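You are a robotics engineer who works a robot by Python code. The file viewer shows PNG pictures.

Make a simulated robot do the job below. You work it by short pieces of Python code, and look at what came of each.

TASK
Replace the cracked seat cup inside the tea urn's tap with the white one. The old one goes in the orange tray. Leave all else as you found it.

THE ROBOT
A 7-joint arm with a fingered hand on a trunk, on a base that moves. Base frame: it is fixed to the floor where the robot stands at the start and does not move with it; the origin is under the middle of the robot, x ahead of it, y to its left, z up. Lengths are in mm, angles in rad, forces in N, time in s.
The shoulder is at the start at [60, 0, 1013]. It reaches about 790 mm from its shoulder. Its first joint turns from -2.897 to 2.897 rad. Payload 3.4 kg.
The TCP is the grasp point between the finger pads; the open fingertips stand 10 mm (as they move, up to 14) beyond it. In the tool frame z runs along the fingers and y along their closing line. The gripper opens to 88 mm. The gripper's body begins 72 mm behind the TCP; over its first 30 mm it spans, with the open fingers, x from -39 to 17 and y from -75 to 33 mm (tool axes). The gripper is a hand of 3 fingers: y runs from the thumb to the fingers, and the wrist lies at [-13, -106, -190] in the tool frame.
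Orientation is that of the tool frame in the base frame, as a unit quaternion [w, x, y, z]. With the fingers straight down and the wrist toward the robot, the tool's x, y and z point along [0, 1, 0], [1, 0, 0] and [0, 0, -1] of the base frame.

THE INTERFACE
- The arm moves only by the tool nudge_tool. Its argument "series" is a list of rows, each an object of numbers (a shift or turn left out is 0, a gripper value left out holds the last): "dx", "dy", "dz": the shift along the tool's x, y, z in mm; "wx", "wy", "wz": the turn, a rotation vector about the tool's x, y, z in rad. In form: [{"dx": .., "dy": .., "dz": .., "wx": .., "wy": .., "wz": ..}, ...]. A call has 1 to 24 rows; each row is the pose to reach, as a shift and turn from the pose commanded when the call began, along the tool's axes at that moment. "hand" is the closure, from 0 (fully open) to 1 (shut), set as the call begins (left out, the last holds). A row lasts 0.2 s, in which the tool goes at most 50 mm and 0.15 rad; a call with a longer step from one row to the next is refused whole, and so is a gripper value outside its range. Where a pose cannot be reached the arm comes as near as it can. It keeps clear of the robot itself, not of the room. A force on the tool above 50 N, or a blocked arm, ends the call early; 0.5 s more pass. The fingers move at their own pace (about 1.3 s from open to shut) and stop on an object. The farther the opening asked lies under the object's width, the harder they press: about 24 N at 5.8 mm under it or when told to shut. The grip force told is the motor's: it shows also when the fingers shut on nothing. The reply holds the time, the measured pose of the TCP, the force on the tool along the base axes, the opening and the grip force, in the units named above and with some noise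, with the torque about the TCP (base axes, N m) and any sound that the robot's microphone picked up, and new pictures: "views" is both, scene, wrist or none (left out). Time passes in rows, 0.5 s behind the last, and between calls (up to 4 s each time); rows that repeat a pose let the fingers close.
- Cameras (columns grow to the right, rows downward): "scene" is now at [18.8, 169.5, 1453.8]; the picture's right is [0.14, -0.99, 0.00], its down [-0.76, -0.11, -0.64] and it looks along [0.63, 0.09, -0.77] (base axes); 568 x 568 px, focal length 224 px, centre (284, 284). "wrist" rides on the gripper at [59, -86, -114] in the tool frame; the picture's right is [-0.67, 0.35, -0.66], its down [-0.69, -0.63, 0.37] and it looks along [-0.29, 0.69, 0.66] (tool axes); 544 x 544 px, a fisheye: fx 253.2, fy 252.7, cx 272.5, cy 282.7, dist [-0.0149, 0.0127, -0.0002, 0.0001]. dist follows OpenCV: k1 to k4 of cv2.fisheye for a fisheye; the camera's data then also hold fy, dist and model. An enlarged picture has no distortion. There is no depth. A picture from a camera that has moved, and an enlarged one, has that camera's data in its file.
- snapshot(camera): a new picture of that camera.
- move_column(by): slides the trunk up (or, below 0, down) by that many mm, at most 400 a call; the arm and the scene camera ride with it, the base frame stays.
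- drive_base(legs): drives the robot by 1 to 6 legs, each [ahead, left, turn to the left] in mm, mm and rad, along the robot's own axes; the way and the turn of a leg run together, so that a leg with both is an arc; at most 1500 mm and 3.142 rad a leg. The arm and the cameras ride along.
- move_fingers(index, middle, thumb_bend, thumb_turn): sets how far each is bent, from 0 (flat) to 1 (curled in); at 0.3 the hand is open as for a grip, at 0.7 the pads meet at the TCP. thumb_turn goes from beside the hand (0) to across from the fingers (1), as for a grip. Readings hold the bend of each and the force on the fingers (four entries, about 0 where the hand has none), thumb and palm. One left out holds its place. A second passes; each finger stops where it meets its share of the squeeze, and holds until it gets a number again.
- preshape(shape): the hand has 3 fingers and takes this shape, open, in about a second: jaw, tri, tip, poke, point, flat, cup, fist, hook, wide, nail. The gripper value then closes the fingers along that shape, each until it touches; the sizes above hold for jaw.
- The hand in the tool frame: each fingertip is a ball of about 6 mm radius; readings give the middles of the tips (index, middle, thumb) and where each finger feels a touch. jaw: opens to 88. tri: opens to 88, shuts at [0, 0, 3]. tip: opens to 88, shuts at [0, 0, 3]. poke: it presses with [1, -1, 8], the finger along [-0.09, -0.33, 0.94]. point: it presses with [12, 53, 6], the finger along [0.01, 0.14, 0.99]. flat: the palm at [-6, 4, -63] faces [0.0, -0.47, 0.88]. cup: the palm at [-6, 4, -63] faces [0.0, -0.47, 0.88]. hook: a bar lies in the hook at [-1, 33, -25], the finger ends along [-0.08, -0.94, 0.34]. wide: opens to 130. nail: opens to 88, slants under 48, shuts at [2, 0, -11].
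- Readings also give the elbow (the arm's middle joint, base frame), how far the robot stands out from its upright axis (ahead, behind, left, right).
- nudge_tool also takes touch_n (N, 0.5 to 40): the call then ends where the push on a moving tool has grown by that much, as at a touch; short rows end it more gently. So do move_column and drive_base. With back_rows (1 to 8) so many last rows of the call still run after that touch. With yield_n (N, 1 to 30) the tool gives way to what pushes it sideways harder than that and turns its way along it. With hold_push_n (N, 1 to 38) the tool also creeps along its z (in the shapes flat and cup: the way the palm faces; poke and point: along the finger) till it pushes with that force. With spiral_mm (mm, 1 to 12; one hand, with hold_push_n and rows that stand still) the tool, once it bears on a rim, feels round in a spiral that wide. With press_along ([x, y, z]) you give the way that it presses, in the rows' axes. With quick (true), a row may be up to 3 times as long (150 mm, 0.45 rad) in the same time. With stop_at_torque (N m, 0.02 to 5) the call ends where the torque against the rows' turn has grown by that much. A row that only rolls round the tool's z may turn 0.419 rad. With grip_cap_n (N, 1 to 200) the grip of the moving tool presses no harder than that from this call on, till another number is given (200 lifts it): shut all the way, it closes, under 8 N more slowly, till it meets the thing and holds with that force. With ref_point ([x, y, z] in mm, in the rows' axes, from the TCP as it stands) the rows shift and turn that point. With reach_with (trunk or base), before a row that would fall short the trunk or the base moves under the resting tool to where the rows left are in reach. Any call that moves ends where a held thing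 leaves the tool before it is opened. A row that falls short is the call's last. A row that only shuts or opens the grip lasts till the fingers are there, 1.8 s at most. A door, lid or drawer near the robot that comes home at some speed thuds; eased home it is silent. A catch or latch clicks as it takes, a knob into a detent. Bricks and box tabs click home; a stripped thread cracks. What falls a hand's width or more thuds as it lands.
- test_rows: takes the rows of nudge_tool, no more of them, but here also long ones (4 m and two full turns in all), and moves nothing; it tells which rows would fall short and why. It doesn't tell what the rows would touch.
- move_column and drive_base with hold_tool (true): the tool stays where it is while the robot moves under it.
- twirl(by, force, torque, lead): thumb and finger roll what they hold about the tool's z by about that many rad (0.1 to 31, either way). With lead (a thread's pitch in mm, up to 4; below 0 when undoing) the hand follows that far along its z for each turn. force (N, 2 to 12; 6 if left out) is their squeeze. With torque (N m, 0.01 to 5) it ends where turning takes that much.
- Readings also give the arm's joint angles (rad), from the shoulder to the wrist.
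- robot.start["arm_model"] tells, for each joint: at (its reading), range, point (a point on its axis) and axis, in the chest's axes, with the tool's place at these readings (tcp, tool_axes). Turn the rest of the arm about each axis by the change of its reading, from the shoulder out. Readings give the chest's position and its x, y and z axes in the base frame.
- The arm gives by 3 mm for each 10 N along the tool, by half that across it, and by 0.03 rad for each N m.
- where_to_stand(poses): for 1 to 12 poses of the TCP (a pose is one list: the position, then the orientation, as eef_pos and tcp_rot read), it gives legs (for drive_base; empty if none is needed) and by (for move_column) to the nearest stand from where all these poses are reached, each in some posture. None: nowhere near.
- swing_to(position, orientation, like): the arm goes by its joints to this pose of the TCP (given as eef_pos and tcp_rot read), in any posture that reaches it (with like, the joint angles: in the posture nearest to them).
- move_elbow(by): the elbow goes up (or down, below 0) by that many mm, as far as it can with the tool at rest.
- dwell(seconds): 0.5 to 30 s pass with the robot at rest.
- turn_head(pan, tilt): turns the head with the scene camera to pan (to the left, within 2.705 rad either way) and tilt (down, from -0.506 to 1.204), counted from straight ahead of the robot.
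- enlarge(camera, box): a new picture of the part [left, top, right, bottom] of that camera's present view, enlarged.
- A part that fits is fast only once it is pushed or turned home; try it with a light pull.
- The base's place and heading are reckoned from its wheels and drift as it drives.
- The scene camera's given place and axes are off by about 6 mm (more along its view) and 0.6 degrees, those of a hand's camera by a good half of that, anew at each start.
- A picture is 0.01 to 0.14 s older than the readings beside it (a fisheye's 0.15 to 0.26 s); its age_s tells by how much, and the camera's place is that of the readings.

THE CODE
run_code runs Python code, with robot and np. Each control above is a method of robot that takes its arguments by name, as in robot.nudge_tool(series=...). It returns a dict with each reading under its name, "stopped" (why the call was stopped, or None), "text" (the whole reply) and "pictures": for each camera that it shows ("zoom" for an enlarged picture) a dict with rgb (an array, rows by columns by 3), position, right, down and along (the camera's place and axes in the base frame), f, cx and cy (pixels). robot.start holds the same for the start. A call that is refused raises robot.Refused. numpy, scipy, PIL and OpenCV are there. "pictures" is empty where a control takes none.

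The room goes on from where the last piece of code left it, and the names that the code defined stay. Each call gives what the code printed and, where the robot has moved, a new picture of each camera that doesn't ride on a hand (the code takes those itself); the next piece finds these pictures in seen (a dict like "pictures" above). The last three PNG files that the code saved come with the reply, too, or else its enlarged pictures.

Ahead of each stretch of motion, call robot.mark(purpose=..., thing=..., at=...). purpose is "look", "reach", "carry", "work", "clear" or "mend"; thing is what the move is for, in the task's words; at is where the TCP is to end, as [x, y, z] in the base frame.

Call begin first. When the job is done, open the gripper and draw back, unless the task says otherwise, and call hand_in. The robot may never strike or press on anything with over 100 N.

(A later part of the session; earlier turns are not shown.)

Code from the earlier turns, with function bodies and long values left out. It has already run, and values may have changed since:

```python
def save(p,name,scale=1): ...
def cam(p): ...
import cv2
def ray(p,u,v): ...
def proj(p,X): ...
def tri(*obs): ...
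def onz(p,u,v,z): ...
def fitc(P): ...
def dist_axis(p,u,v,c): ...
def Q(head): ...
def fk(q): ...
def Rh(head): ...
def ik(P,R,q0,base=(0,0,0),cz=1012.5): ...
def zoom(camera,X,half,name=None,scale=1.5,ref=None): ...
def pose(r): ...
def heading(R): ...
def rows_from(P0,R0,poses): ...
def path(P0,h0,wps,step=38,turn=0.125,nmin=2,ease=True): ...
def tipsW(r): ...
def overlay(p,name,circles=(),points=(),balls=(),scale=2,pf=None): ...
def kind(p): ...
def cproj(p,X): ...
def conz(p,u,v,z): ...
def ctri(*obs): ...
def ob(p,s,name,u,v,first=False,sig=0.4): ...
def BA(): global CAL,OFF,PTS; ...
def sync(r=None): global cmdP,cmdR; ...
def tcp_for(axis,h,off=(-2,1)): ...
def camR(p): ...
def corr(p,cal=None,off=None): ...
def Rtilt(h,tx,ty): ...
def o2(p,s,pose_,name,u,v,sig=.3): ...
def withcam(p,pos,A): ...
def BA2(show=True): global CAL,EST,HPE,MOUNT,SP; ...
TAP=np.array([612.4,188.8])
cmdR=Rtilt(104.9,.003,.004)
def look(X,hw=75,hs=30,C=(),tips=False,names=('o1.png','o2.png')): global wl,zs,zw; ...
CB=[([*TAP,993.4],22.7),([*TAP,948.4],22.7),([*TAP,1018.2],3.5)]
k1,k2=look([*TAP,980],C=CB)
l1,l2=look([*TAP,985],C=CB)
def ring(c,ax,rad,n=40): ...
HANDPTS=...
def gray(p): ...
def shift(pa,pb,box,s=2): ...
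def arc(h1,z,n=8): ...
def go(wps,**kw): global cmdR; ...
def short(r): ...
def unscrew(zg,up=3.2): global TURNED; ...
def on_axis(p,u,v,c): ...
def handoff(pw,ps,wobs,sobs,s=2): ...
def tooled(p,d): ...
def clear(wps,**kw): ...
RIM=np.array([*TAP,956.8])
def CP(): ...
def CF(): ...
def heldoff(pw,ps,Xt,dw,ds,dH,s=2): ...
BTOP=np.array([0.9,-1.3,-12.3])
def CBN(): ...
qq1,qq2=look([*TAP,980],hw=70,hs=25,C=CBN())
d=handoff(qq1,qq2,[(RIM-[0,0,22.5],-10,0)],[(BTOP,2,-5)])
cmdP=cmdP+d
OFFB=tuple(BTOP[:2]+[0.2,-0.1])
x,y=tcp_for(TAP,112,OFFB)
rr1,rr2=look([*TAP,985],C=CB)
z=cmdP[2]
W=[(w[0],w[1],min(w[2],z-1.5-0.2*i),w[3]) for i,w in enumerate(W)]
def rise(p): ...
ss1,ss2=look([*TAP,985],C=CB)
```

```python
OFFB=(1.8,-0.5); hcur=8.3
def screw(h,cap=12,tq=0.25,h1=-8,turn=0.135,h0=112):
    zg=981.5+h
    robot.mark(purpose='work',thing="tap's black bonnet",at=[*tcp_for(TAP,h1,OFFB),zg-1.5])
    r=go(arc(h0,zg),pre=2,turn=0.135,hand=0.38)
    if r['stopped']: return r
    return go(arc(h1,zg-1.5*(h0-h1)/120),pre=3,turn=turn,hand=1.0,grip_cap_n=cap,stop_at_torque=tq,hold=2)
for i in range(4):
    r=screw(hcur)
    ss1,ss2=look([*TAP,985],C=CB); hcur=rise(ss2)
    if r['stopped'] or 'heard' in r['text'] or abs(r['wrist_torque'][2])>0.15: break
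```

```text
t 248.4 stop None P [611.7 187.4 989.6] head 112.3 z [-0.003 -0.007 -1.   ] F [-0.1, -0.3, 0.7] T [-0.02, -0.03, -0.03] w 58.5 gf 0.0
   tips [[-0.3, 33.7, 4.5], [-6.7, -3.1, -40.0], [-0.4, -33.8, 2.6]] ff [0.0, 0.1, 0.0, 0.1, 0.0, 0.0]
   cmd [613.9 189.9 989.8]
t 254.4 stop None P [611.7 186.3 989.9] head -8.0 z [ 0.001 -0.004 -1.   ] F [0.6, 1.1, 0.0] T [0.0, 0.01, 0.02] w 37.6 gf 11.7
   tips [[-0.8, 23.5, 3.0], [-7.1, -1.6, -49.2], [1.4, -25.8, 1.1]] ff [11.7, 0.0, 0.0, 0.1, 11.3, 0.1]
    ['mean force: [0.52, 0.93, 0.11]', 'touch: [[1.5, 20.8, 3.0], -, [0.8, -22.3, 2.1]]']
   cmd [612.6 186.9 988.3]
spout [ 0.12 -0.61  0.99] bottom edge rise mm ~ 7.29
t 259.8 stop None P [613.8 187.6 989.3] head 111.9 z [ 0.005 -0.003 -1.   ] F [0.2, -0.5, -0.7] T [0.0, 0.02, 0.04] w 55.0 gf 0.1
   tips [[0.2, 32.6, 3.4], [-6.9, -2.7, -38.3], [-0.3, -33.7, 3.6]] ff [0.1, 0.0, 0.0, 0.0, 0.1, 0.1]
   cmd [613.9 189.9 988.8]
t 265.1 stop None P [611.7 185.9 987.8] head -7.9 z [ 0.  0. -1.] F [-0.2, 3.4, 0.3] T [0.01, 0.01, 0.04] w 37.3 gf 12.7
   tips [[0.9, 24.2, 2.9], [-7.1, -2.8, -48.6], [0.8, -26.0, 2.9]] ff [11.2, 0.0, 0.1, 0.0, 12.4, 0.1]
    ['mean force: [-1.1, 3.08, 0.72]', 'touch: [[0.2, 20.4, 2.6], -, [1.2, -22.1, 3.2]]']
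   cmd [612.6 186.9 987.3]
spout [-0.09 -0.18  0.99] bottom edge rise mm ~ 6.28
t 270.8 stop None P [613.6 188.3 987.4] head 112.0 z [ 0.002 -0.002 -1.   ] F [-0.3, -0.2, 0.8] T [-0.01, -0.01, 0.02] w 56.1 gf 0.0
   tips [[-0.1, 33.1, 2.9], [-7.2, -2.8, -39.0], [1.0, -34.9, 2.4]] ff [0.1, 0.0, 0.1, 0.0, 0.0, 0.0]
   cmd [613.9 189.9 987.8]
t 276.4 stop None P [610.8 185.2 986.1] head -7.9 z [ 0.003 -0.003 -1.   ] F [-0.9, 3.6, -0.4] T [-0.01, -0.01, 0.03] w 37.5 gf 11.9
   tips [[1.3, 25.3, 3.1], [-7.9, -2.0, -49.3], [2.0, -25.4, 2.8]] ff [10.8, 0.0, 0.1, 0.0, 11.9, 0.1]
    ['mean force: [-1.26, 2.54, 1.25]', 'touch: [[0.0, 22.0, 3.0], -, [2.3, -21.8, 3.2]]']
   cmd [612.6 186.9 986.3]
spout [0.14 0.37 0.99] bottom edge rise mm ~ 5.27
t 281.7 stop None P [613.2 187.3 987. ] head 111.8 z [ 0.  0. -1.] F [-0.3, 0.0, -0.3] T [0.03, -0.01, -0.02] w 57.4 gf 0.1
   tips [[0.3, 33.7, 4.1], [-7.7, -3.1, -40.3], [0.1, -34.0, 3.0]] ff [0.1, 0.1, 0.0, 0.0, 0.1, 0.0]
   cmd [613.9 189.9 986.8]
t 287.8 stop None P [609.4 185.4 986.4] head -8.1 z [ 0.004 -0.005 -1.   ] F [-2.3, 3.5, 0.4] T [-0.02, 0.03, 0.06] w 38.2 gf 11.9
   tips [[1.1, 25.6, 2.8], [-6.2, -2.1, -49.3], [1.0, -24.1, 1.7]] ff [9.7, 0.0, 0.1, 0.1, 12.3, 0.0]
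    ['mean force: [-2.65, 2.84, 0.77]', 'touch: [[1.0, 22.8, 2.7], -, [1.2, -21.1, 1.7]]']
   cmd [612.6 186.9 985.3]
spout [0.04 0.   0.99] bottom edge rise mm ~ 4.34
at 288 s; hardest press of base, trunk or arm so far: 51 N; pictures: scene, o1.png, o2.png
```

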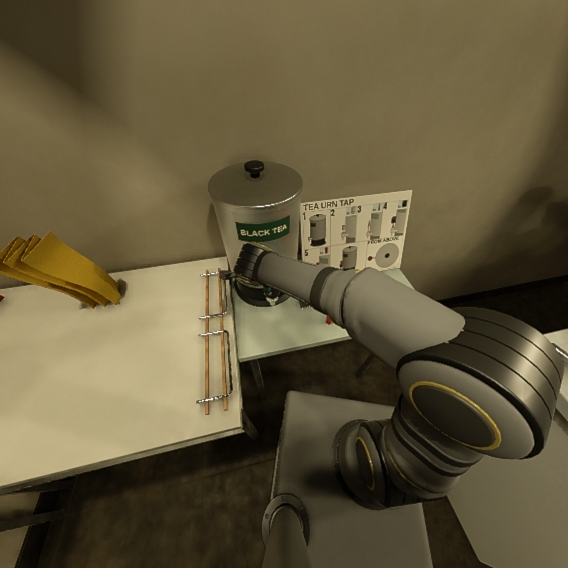

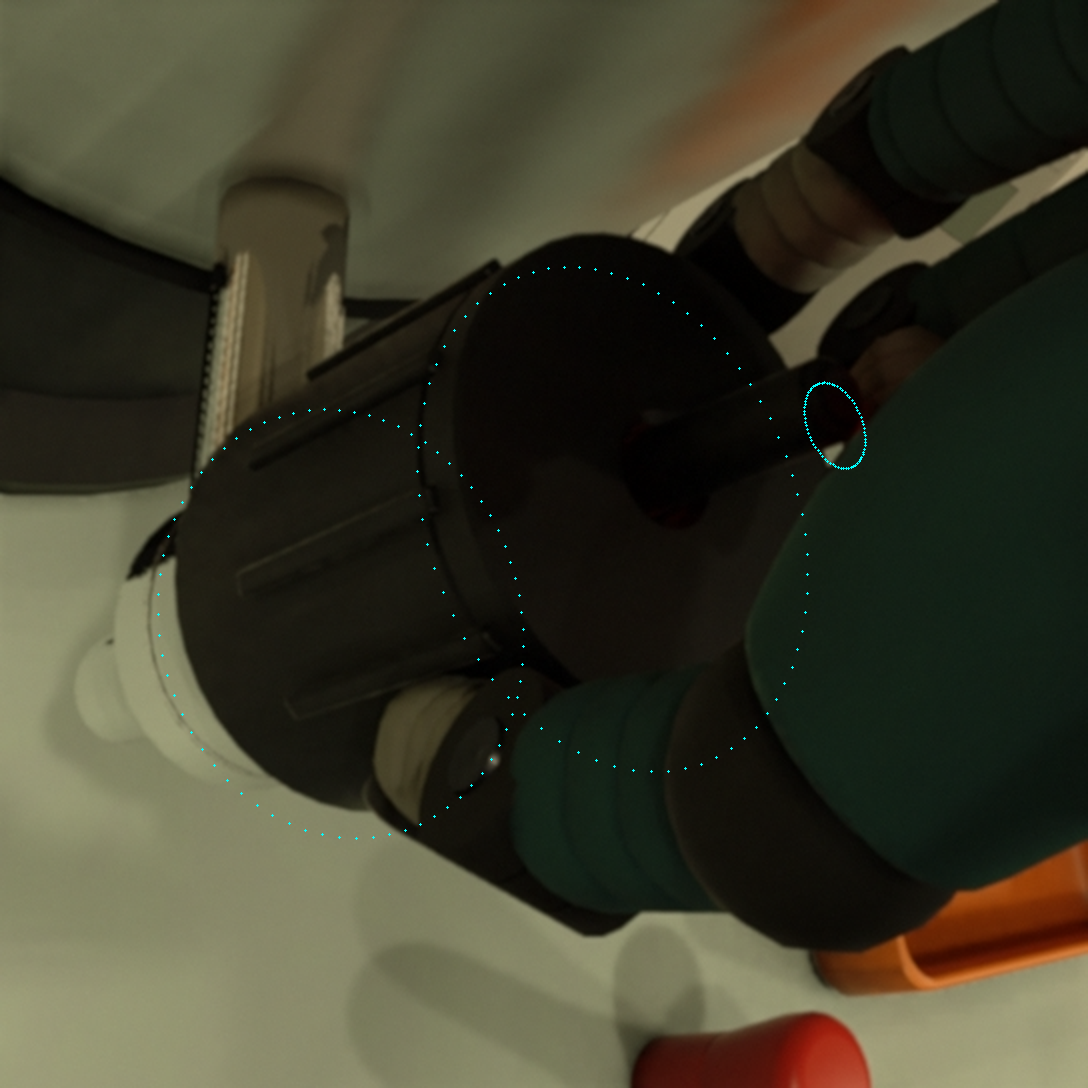

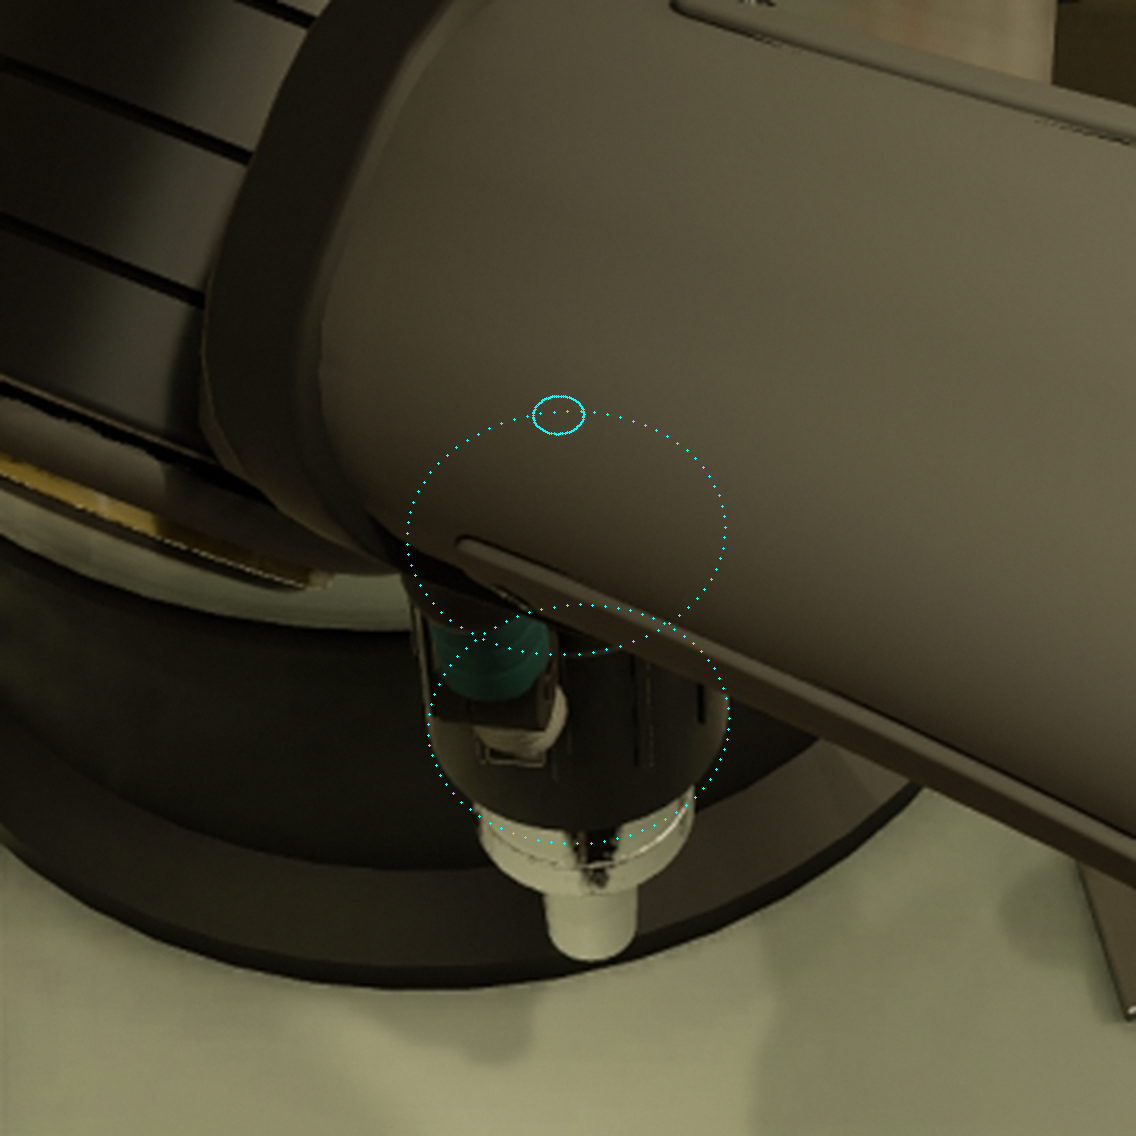

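```python
cmdP=cmdP+np.array([0,-0.9,0])
for i in range(3):
    r=screw(hcur)
    ss1,ss2=look([*TAP,985],C=CB); hcur=rise(ss2)
    if r['stopped'] or 'heard' in r['text'] or abs(r['wrist_torque'][2])>0.15: break
```

```text
t 293.2 stop None P [613.2 188.7 986.6] head 112.0 z [ 0.002 -0.002 -1.   ] F [-0.5, 0.0, -0.6] T [-0.01, -0.01, 0.0] w 55.1 gf 0.0
   tips [[0.8, 33.1, 2.4], [-6.9, -3.8, -40.5], [0.8, -35.0, 3.7]] ff [0.0, 0.0, 0.0, 0.0, 0.0, 0.0]
   cmd [613.9 189.9 985.8]
t 299.0 stop None P [611.8 186.  986.2] head -8.0 z [ 0.001 -0.002 -1.   ] F [-1.4, 3.4, 0.5] T [0.0, -0.01, 0.05] w 37.3 gf 11.9
   tips [[0.4, 23.4, 2.7], [-6.6, -0.6, -49.6], [1.3, -25.9, 1.7]] ff [10.4, 0.0, 0.0, 0.0, 12.2, 0.1]
    ['mean force: [-1.17, 2.16, 0.23]', 'touch: [[0.6, 21.0, 2.8], -, [1.3, -21.3, 1.4]]']
   cmd [612.6 186.9 984.3]
spout [-0.07 -0.63  0.99] bottom edge rise mm ~ 3.21
t 304.3 stop None P [613.1 188.3 984.3] head 112.1 z [-0.003 -0.005 -1.   ] F [0.3, 0.3, -0.1] T [-0.03, 0.01, -0.02] w 56.1 gf 0.0
   tips [[0.5, 33.0, 4.5], [-6.6, -2.9, -40.0], [0.7, -34.2, 3.0]] ff [0.1, 0.0, 0.0, 0.0, 0.0, 0.1]
   cmd [613.9 189.9 984.7]
t 310.1 stop None P [612.2 185.8 983.4] head -8.0 z [-0.    -0.003 -1.   ] F [0.2, 2.9, -0.4] T [0.0, -0.03, 0.01] w 37.6 gf 11.5
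   tips [[-0.3, 24.9, 3.7], [-7.2, -2.4, -49.0], [1.9, -25.6, 3.2]] ff [11.6, 0.0, 0.0, 0.0, 11.6, 0.1]
    ['mean force: [0.5, 2.43, -0.05]', 'touch: [[-0.3, 22.2, 3.2], -, [0.7, -21.8, 3.3]]']
   cmd [612.6 186.9 983.2]
spout [-0.45  0.75  0.99] bottom edge rise mm ~ 2.2
t 315.4 stop None P [613.6 189.4 983.1] head 111.8 z [ 0.004  0.001 -1.   ] F [0.8, 0.9, -0.6] T [0.0, -0.02, -0.05] w 55.5 gf 0.1
   tips [[0.4, 33.2, 2.4], [-6.8, -2.7, -40.1], [0.2, -33.5, 3.2]] ff [0.1, 0.1, 0.0, 0.0, 0.0, 0.0]
   cmd [613.9 189.9 983.7]
t 321.3 stop None P [613.  187.1 982. ] head -8.0 z [ 0.004  0.001 -1.   ] F [1.2, 2.9, -0.1] T [0.0, 0.01, 0.02] w 36.2 gf 11.8
   tips [[1.0, 24.4, 3.7], [-7.1, -1.8, -49.2], [1.0, -25.7, 3.1]] ff [11.7, 0.0, 0.0, 0.0, 11.3, 0.0]
    ['mean force: [0.27, 2.64, 0.9]', 'touch: [[1.2, 20.9, 3.7], -, [1.1, -22.0, 2.3]]']
   cmd [612.6 186.9 982.2]
spout [-0.62  0.8   0.99] bottom edge rise mm ~ 1.29
at 321 s; hardest press of base, trunk or arm so far: 51 N; pictures: scene, o1.png, o2.png
```

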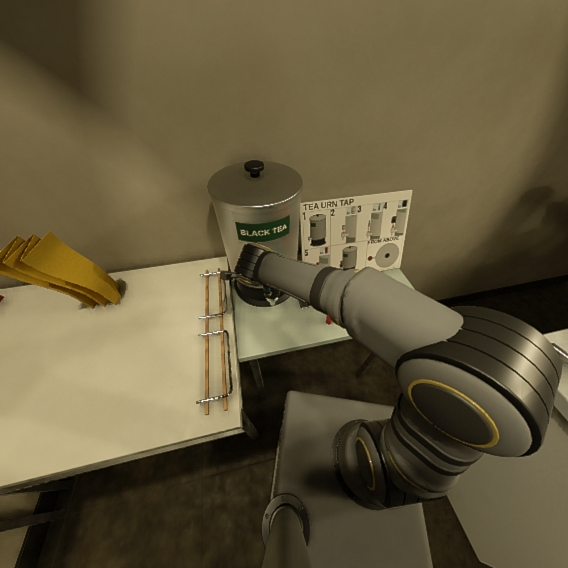

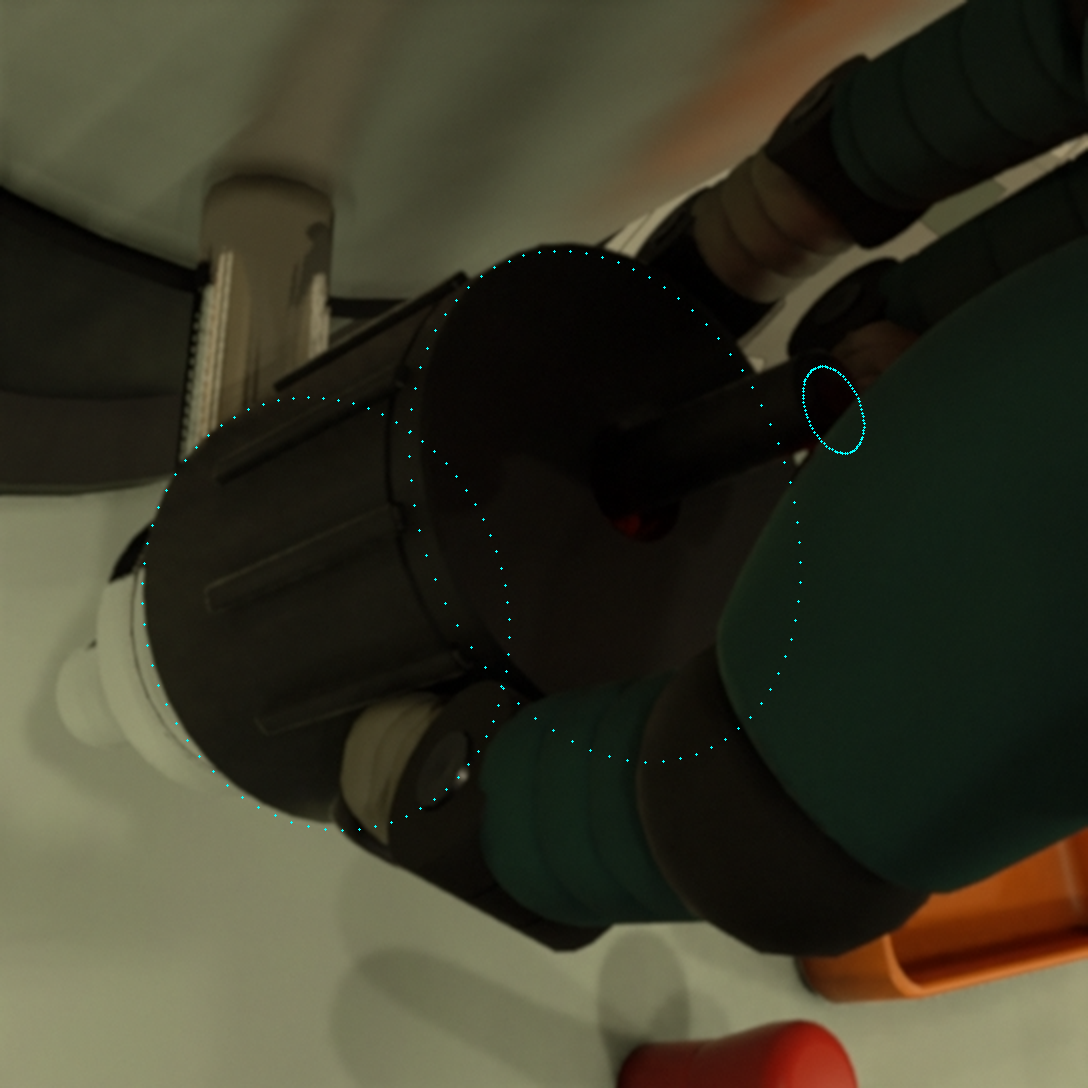

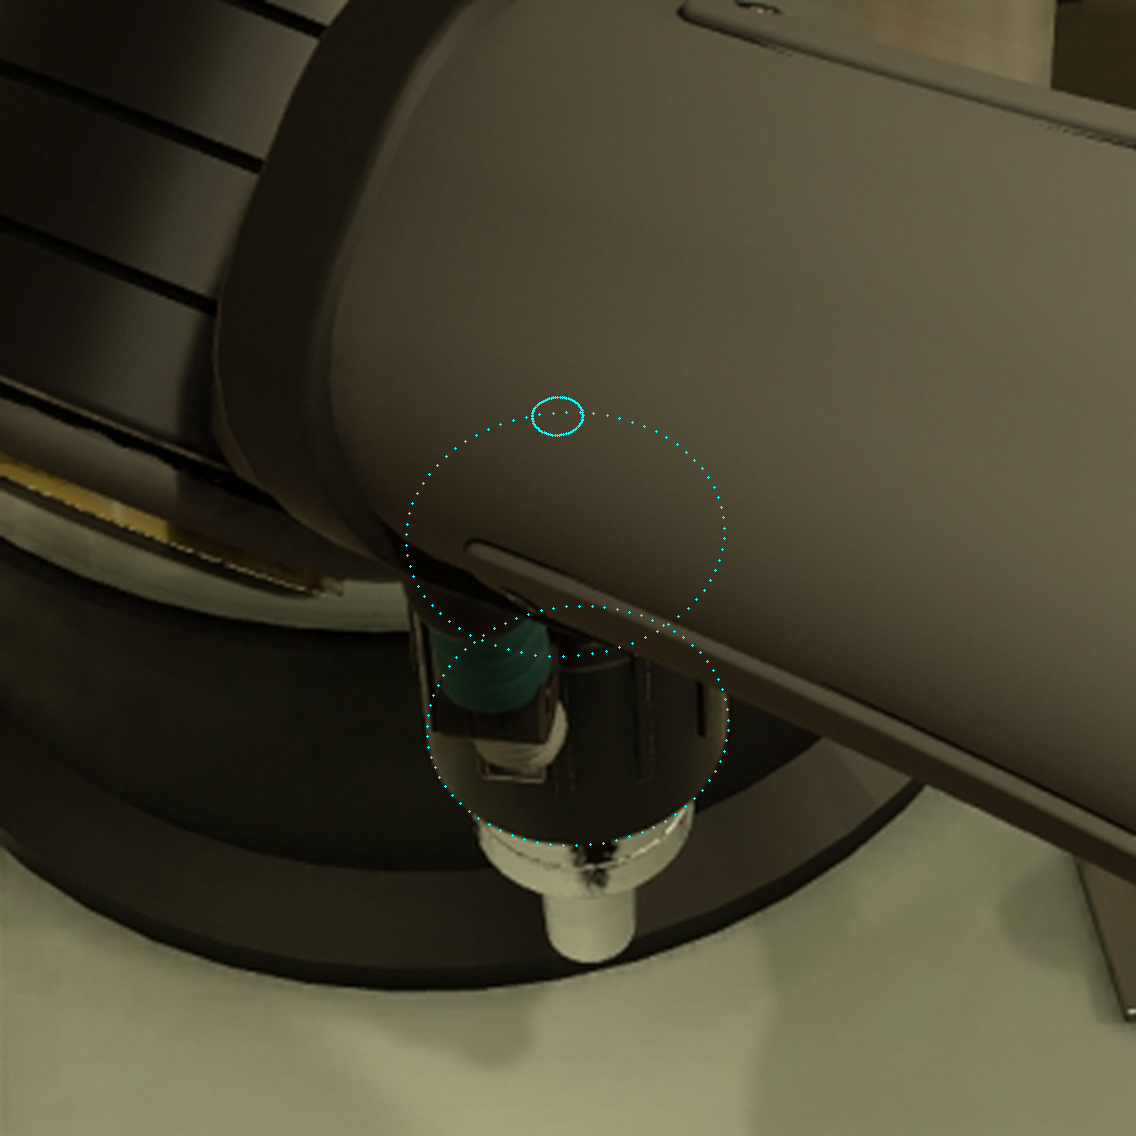

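```python
r=screw(hcur,cap=20,tq=0.3,turn=0.12)
ss1,ss2=look([*TAP,985],C=CB); hcur=rise(ss2)
```

```text
t 326.6 stop None P [613.  187.3 983.8] head 112.0 z [ 0.    -0.002 -1.   ] F [-0.1, -1.0, 0.0] T [0.0, 0.0, 0.0] w 57.1 gf 0.2
   tips [[0.0, 32.5, 3.1], [-7.4, -3.3, -38.4], [-0.1, -34.6, 2.9]] ff [0.0, 0.0, 0.0, 0.0, 0.0, 0.0]
   cmd [613.9 189.9 982.8]
Traceback (most recent call last):
  File "code73", line 2, in <module>
    r=screw(hcur,cap=20,tq=0.3,turn=0.12)
  File "code71", line 8, in screw
    return go(arc(h1,zg-1.5*(h0-h1)/120),pre=3,turn=turn,hand=1.0,grip_cap_n=cap,stop_at_torque=tq,hold=2)
  File "code37", line 8, in go
    r=_go(wps,**kw)
  File "code22", line 8, in go
    r=robot.nudge_tool(series=rows,**kw); last=r
Refused: the rows must be a list of 1 to 24 entries
at 327 s; hardest press of base, trunk or arm so far: 51 N; pictures: scene
```

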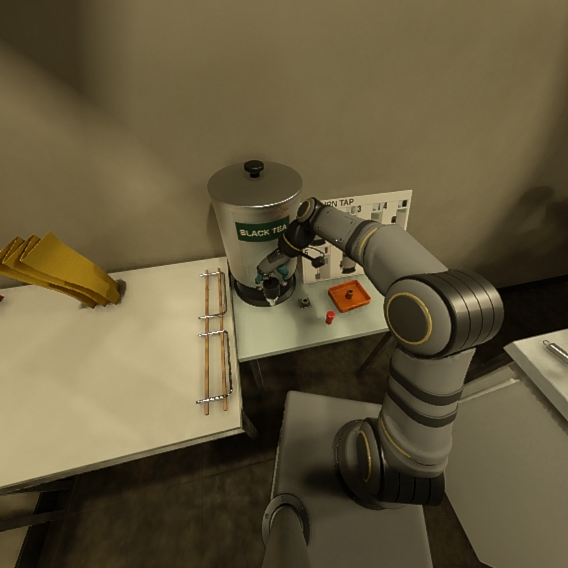

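```python
r=go(arc(-8,981.5+hcur-1.5),pre=3,turn=0.13,hand=1.0,grip_cap_n=20,stop_at_torque=0.3,hold=2)
ss1,ss2=look([*TAP,985],C=CB); hcur=rise(ss2)
```

```text
t 332.8 stop None P [611.2 186.4 982.2] head -7.5 z [ 0.01   0.004 -1.   ] F [-0.2, 3.8, 0.0] T [0.01, 0.01, 0.24] w 34.9 gf 19.5
   tips [[0.6, 25.2, 2.8], [-6.8, -2.4, -49.4], [-0.7, -24.9, 1.8]] ff [19.3, 0.0, 0.0, 0.1, 19.9, 0.1]
    ['mean force: [-0.57, 4.68, -0.01]', 'touch: [[0.8, 21.7, 3.4], -, [-0.6, -22.0, 2.0]]']
   cmd [612.6 186.9 981.3]
spout [-0.32  0.53  0.99] bottom edge rise mm ~ 0.27
at 333 s; hardest press of base, trunk or arm so far: 51 N; pictures: scene, o1.png, o2.png
```

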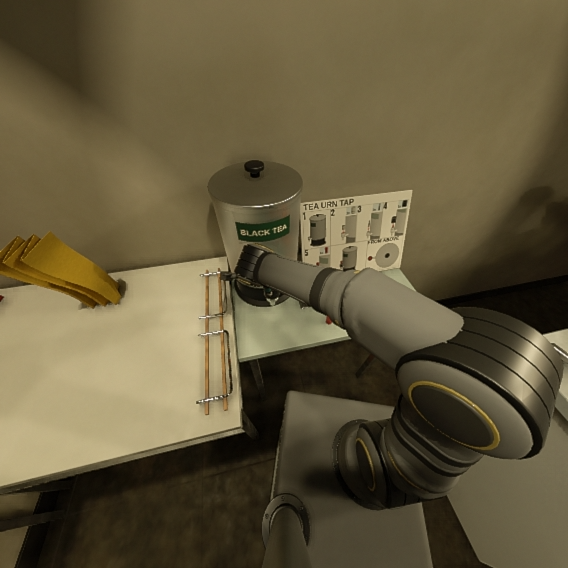

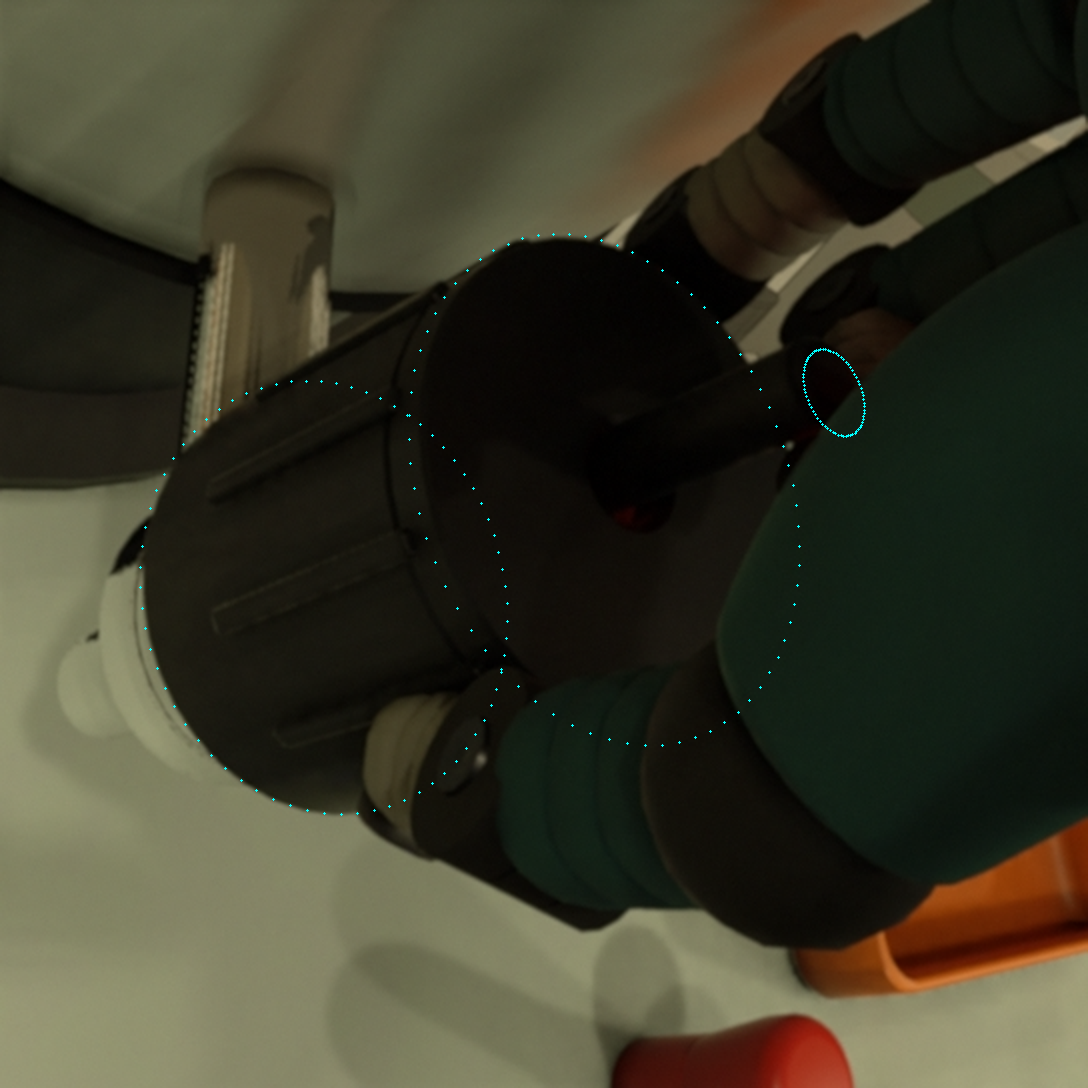

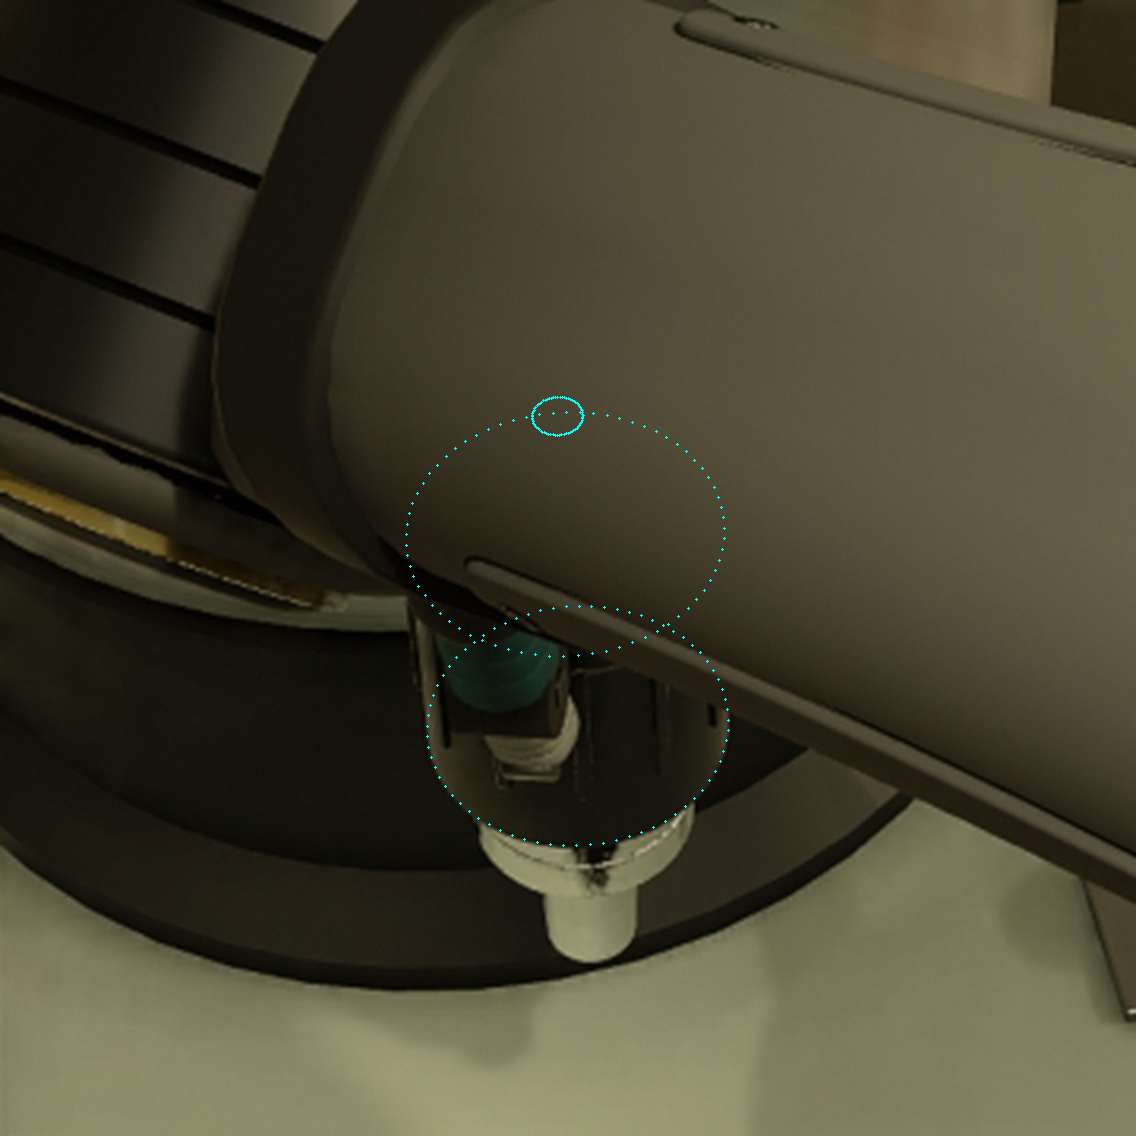

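```python
W=arc(-36,cmdP[2]-0.3,4)
clear(W,turn=0.06); go(W,turn=0.06,test=True)
robot.mark(purpose='work',thing="tap's black bonnet",at=list(W[-1][:3]))
r=go(W,turn=0.06,stop_at_torque=0.3,hold=2,grip_cap_n=24)
tt1,tt2=look([*TAP,985],C=CB); hcur=rise(tt2)
```

```text
rows 10 urn clearance {'flange': 63.9, 'body': 18.1, 'knuckle': 16.4}
10 every row is in reach
fingertips at the last pose, as now bent (base frame): [[632.0, 172.0, 978.0], [606.0, 182.0, 1030.0], [590.0, 200.0, 979.0]]
t 334.8 stop stopped in row 8: the torque grew by the amount asked; the commanded pose is now the measured one P [611.  185.9 981.9] head -23.7 z [ 0.003 -0.001 -1.   ] F [0.0, 1.5, 1.7] T [0.06, 0.04, 0.69] w 33.6 gf 23.6
   tips [[1.7, 23.6, 3.0], [-6.8, -2.4, -49.4], [-1.5, -25.1, 2.5]] ff [28.6, 0.0, 0.1, 0.1, 28.7, 0.0]
    ['touch: [[0.8, 21.3, 2.8], -, [-0.5, -22.1, 1.5]]', 'stopped in row 8: the torque grew by the amount asked; the commanded pose is now the measured one']
   cmd [611.7 187.  981. ]
spout [1.47 0.75 0.99] bottom edge rise mm ~ 0.28
at 335 s; hardest press of base, trunk or arm so far: 51 N; pictures: scene, o1.png, o2.png
```

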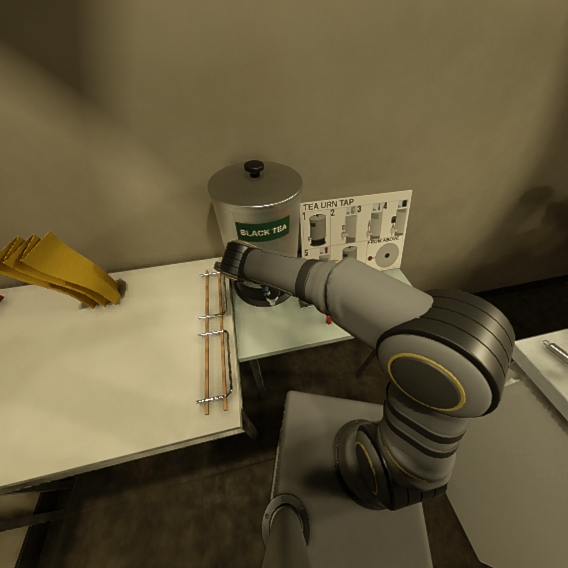

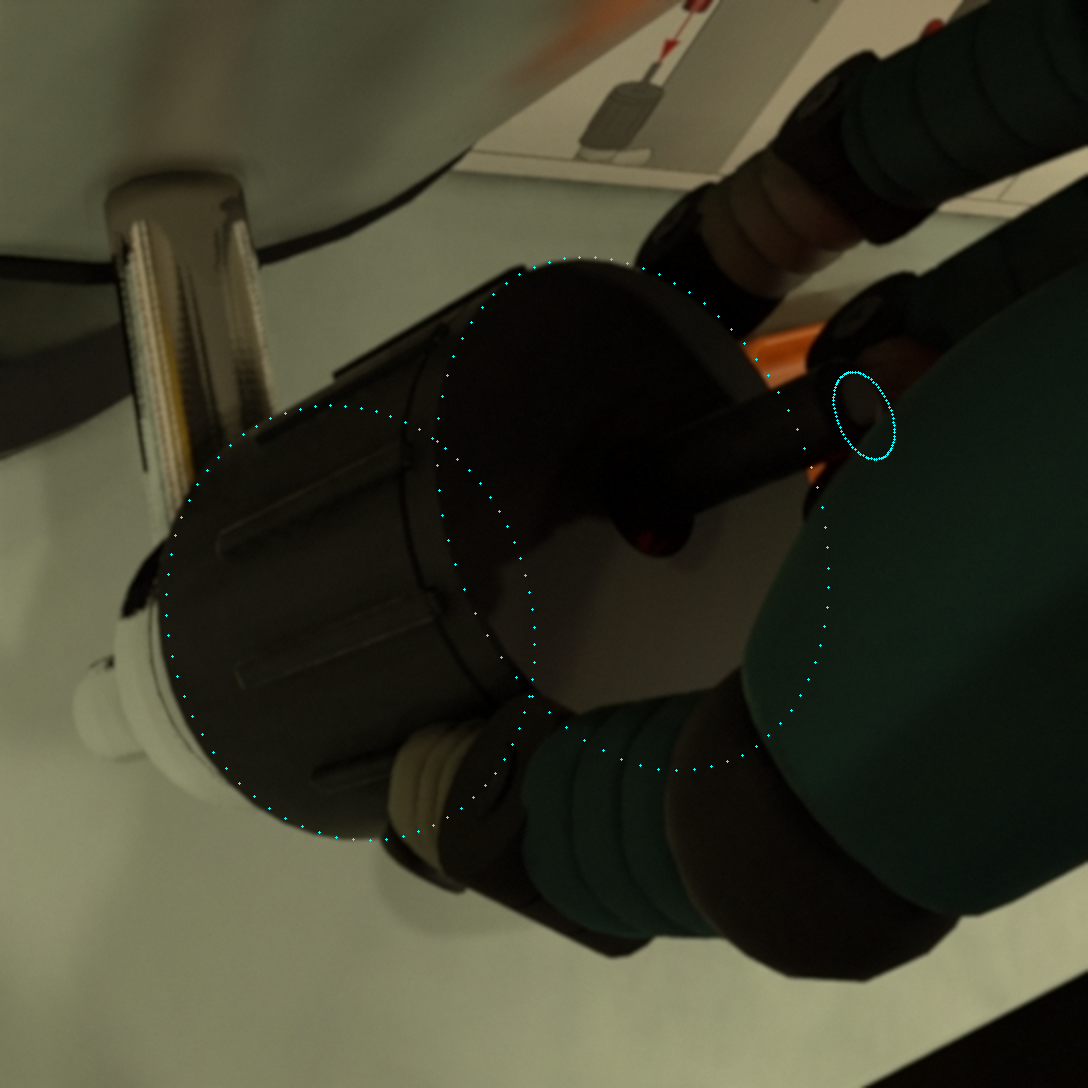

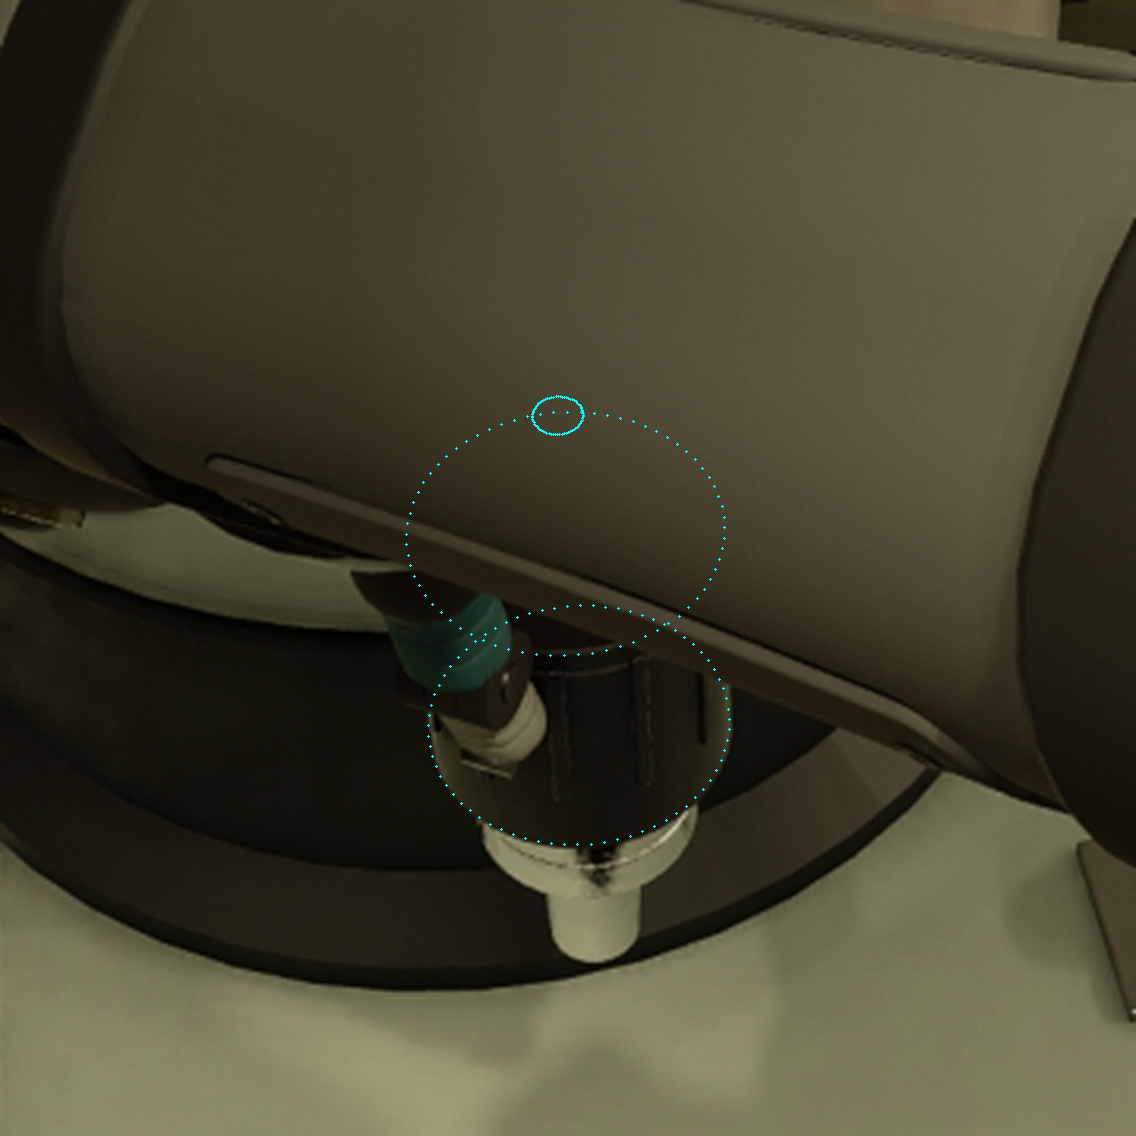

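```python
import inspect
sc=robot.snapshot(camera='scene')['pictures']['scene']
save(sc,'s.png',1.5)
zk=zoom('scene',[631,6,825],22,ref=corr(sc))
KC=[((631,6.5,800),11),((631,6.5,822),11),((631,6.5,822),13.5),((631,6.5,845),13.5)]
overlay(zk,'k.png',circles=KC,pf=cproj)
```

```text
at 335 s; hardest press of base, trunk or arm so far: 51 N; pictures: s.png, k.png
```

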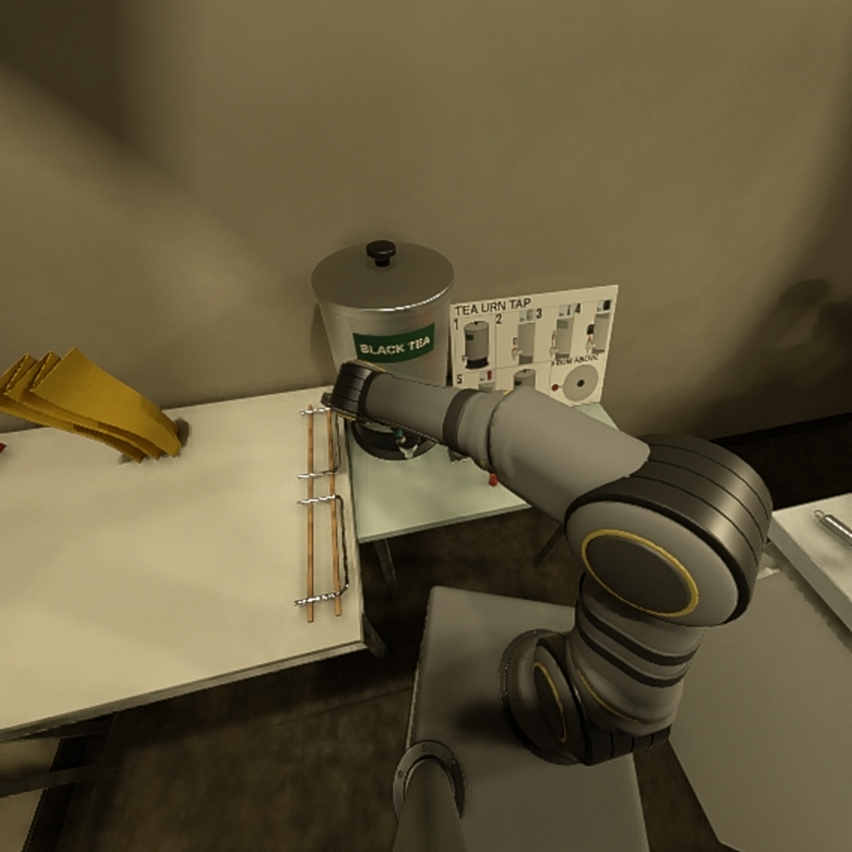

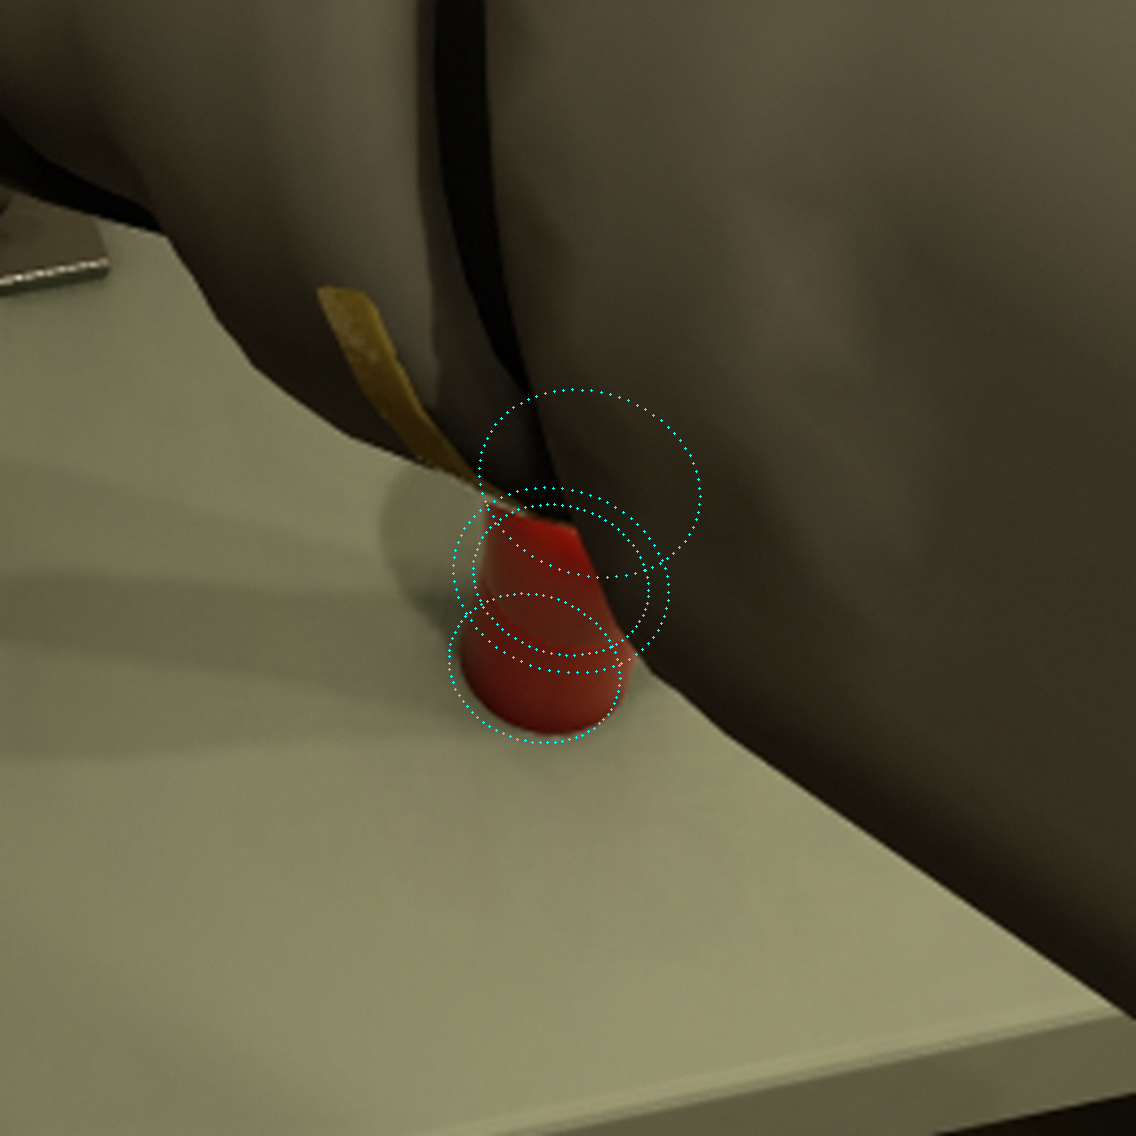

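```python
print(HANDPTS.keys())
W1=[(*tcp_for(TAP,-8,OFFB),1008,-8),(*tcp_for(TAP,15,OFFB),1046,15),(600,130,1052,50),(612,45,985,88),(628,5,893,105)]
clear(W1,step=30)
ps=go(W1,step=30,pre=2,test=True)
for P,R in ps: print(np.round(P,1),round(heading(R),1))
```

```text
dict_keys(['flange', 'body', 'knuckle'])
rows 21 urn clearance {'flange': 71.0, 'body': 17.8, 'knuckle': 11.0}
23 every row is in reach
fingertips at the last pose, as now bent (base frame): [[620.0, 27.0, 891.0], [633.0, 4.0, 943.0], [632.0, -20.0, 892.0]]
[611.7 187.  981. ] -23.7
[611.7 187.  981. ] -23.7
[612.  187.  986.5] -20.5
[612.3 187.  996.1] -14.9
[ 612.6  186.9 1008.1] -8.0
[ 612.9  187.  1021.7] -1.0
[ 613.2  187.1 1035.6] 6.0
[ 613.3  187.2 1044.9] 13.0
[ 612.6  185.2 1047.5] 19.9
[ 609.8  176.8 1049.3] 26.9
[ 605.9  164.  1050.7] 33.9
[ 602.2  149.  1051.6] 40.9
[ 600.1  134.2 1052. ] 47.9
[ 600.3  120.5 1050.4] 54.8
[ 601.5  105.7 1043.5] 61.8
[ 603.5   90.  1032.3] 68.8
[ 606.2   73.7 1017.7] 75.8
[ 609.3   57.3 1000.1] 82.8
[613.   41.  979.3] 89.7
[617.4  27.3 953.9] 95.6
[622.1  16.5 927.2] 100.2
[625.9   8.9 905.4] 103.4
[628.   5. 893.] 105.0
at 335 s; hardest press of base, trunk or arm so far: 51 N; pictures: scene
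```

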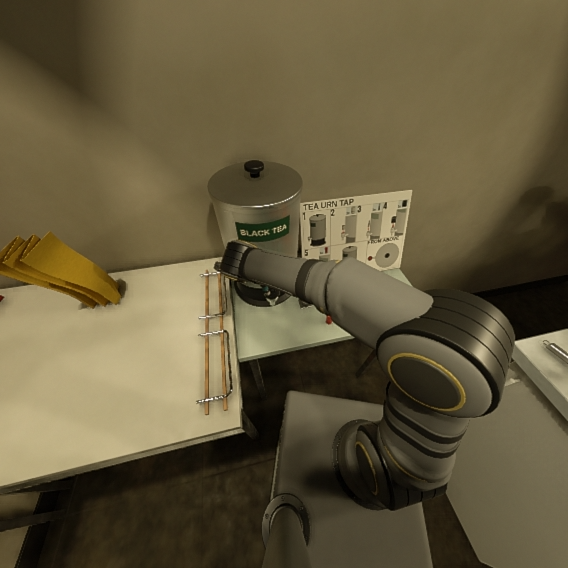

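```python
robot.mark(purpose='clear',thing='tap bonnet',at=[613,187,1046])
r=go([(*tcp_for(TAP,-8,OFFB),1008,-8),(*tcp_for(TAP,15,OFFB),1046,15)],step=30,pre=3,hand=0.38,touch_n=None) if False else None
ps=[(cmdP.copy(),cmdR)]*3+path(cmdP,heading(cmdR),W1,30,0.125,2,True)
print(len(ps))
r=go(W1,step=30,pre=3,hand=0.38)
```

```text
24
t 341.7 stop None P [624.6   4.2 894.8] head 104.1 z [ 0.002 -0.004 -1.   ] F [0.0, -0.4, 0.6] T [0.03, 0.01, -0.02] w 54.6 gf 0.1
   tips [[-0.1, 32.2, 3.0], [-7.0, -2.9, -38.7], [0.1, -35.3, 1.8]] ff [0.0, 0.0, 0.0, 0.2, 0.1, 0.0]
   cmd [628.   5. 893.]
at 342 s; hardest press of base, trunk or arm so far: 51 N; pictures: scene
```

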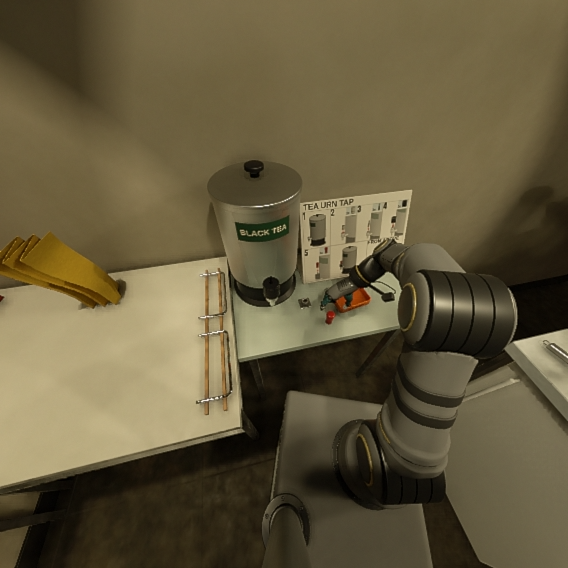

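```python
robot.mark(purpose='reach',thing='red knob',at=[628,5,816])
r=robot.preshape(shape='jaw'); last=r; short(r)
K=np.array([632,5.5,800.])
KC=[((*K[:2],800),11),((*K[:2],822),11),((*K[:2],842),13.5)]
a,b=look([*K[:2],835],hw=75,hs=28,C=KC,tips=True)
zt=zoom('scene',[*TAP,990],22,ref=corr(robot.snapshot(camera='scene')['pictures']['scene']))
overlay(zt,'t.png',circles=[((*TAP,1018.2),3.5),((*TAP,993.4),17)],pf=cproj)
```

```text
t 342.6 stop None P [624.6   4.3 895. ] head 104.0 z [ 0.002 -0.004 -1.   ] F [0.4, 0.3, 0.8] T [0.0, -0.02, 0.01] w 82.1 gf 0.1
   tips [[5.9, 49.4, 1.9], [-8.4, 46.1, 4.2], [0.3, -50.7, 0.9]] ff [0.0, 0.0, 0.0, 0.0, 0.0, 0.0]
at 343 s; hardest press of base, trunk or arm so far: 51 N; pictures: scene, o1.png, o2.png, t.png
```

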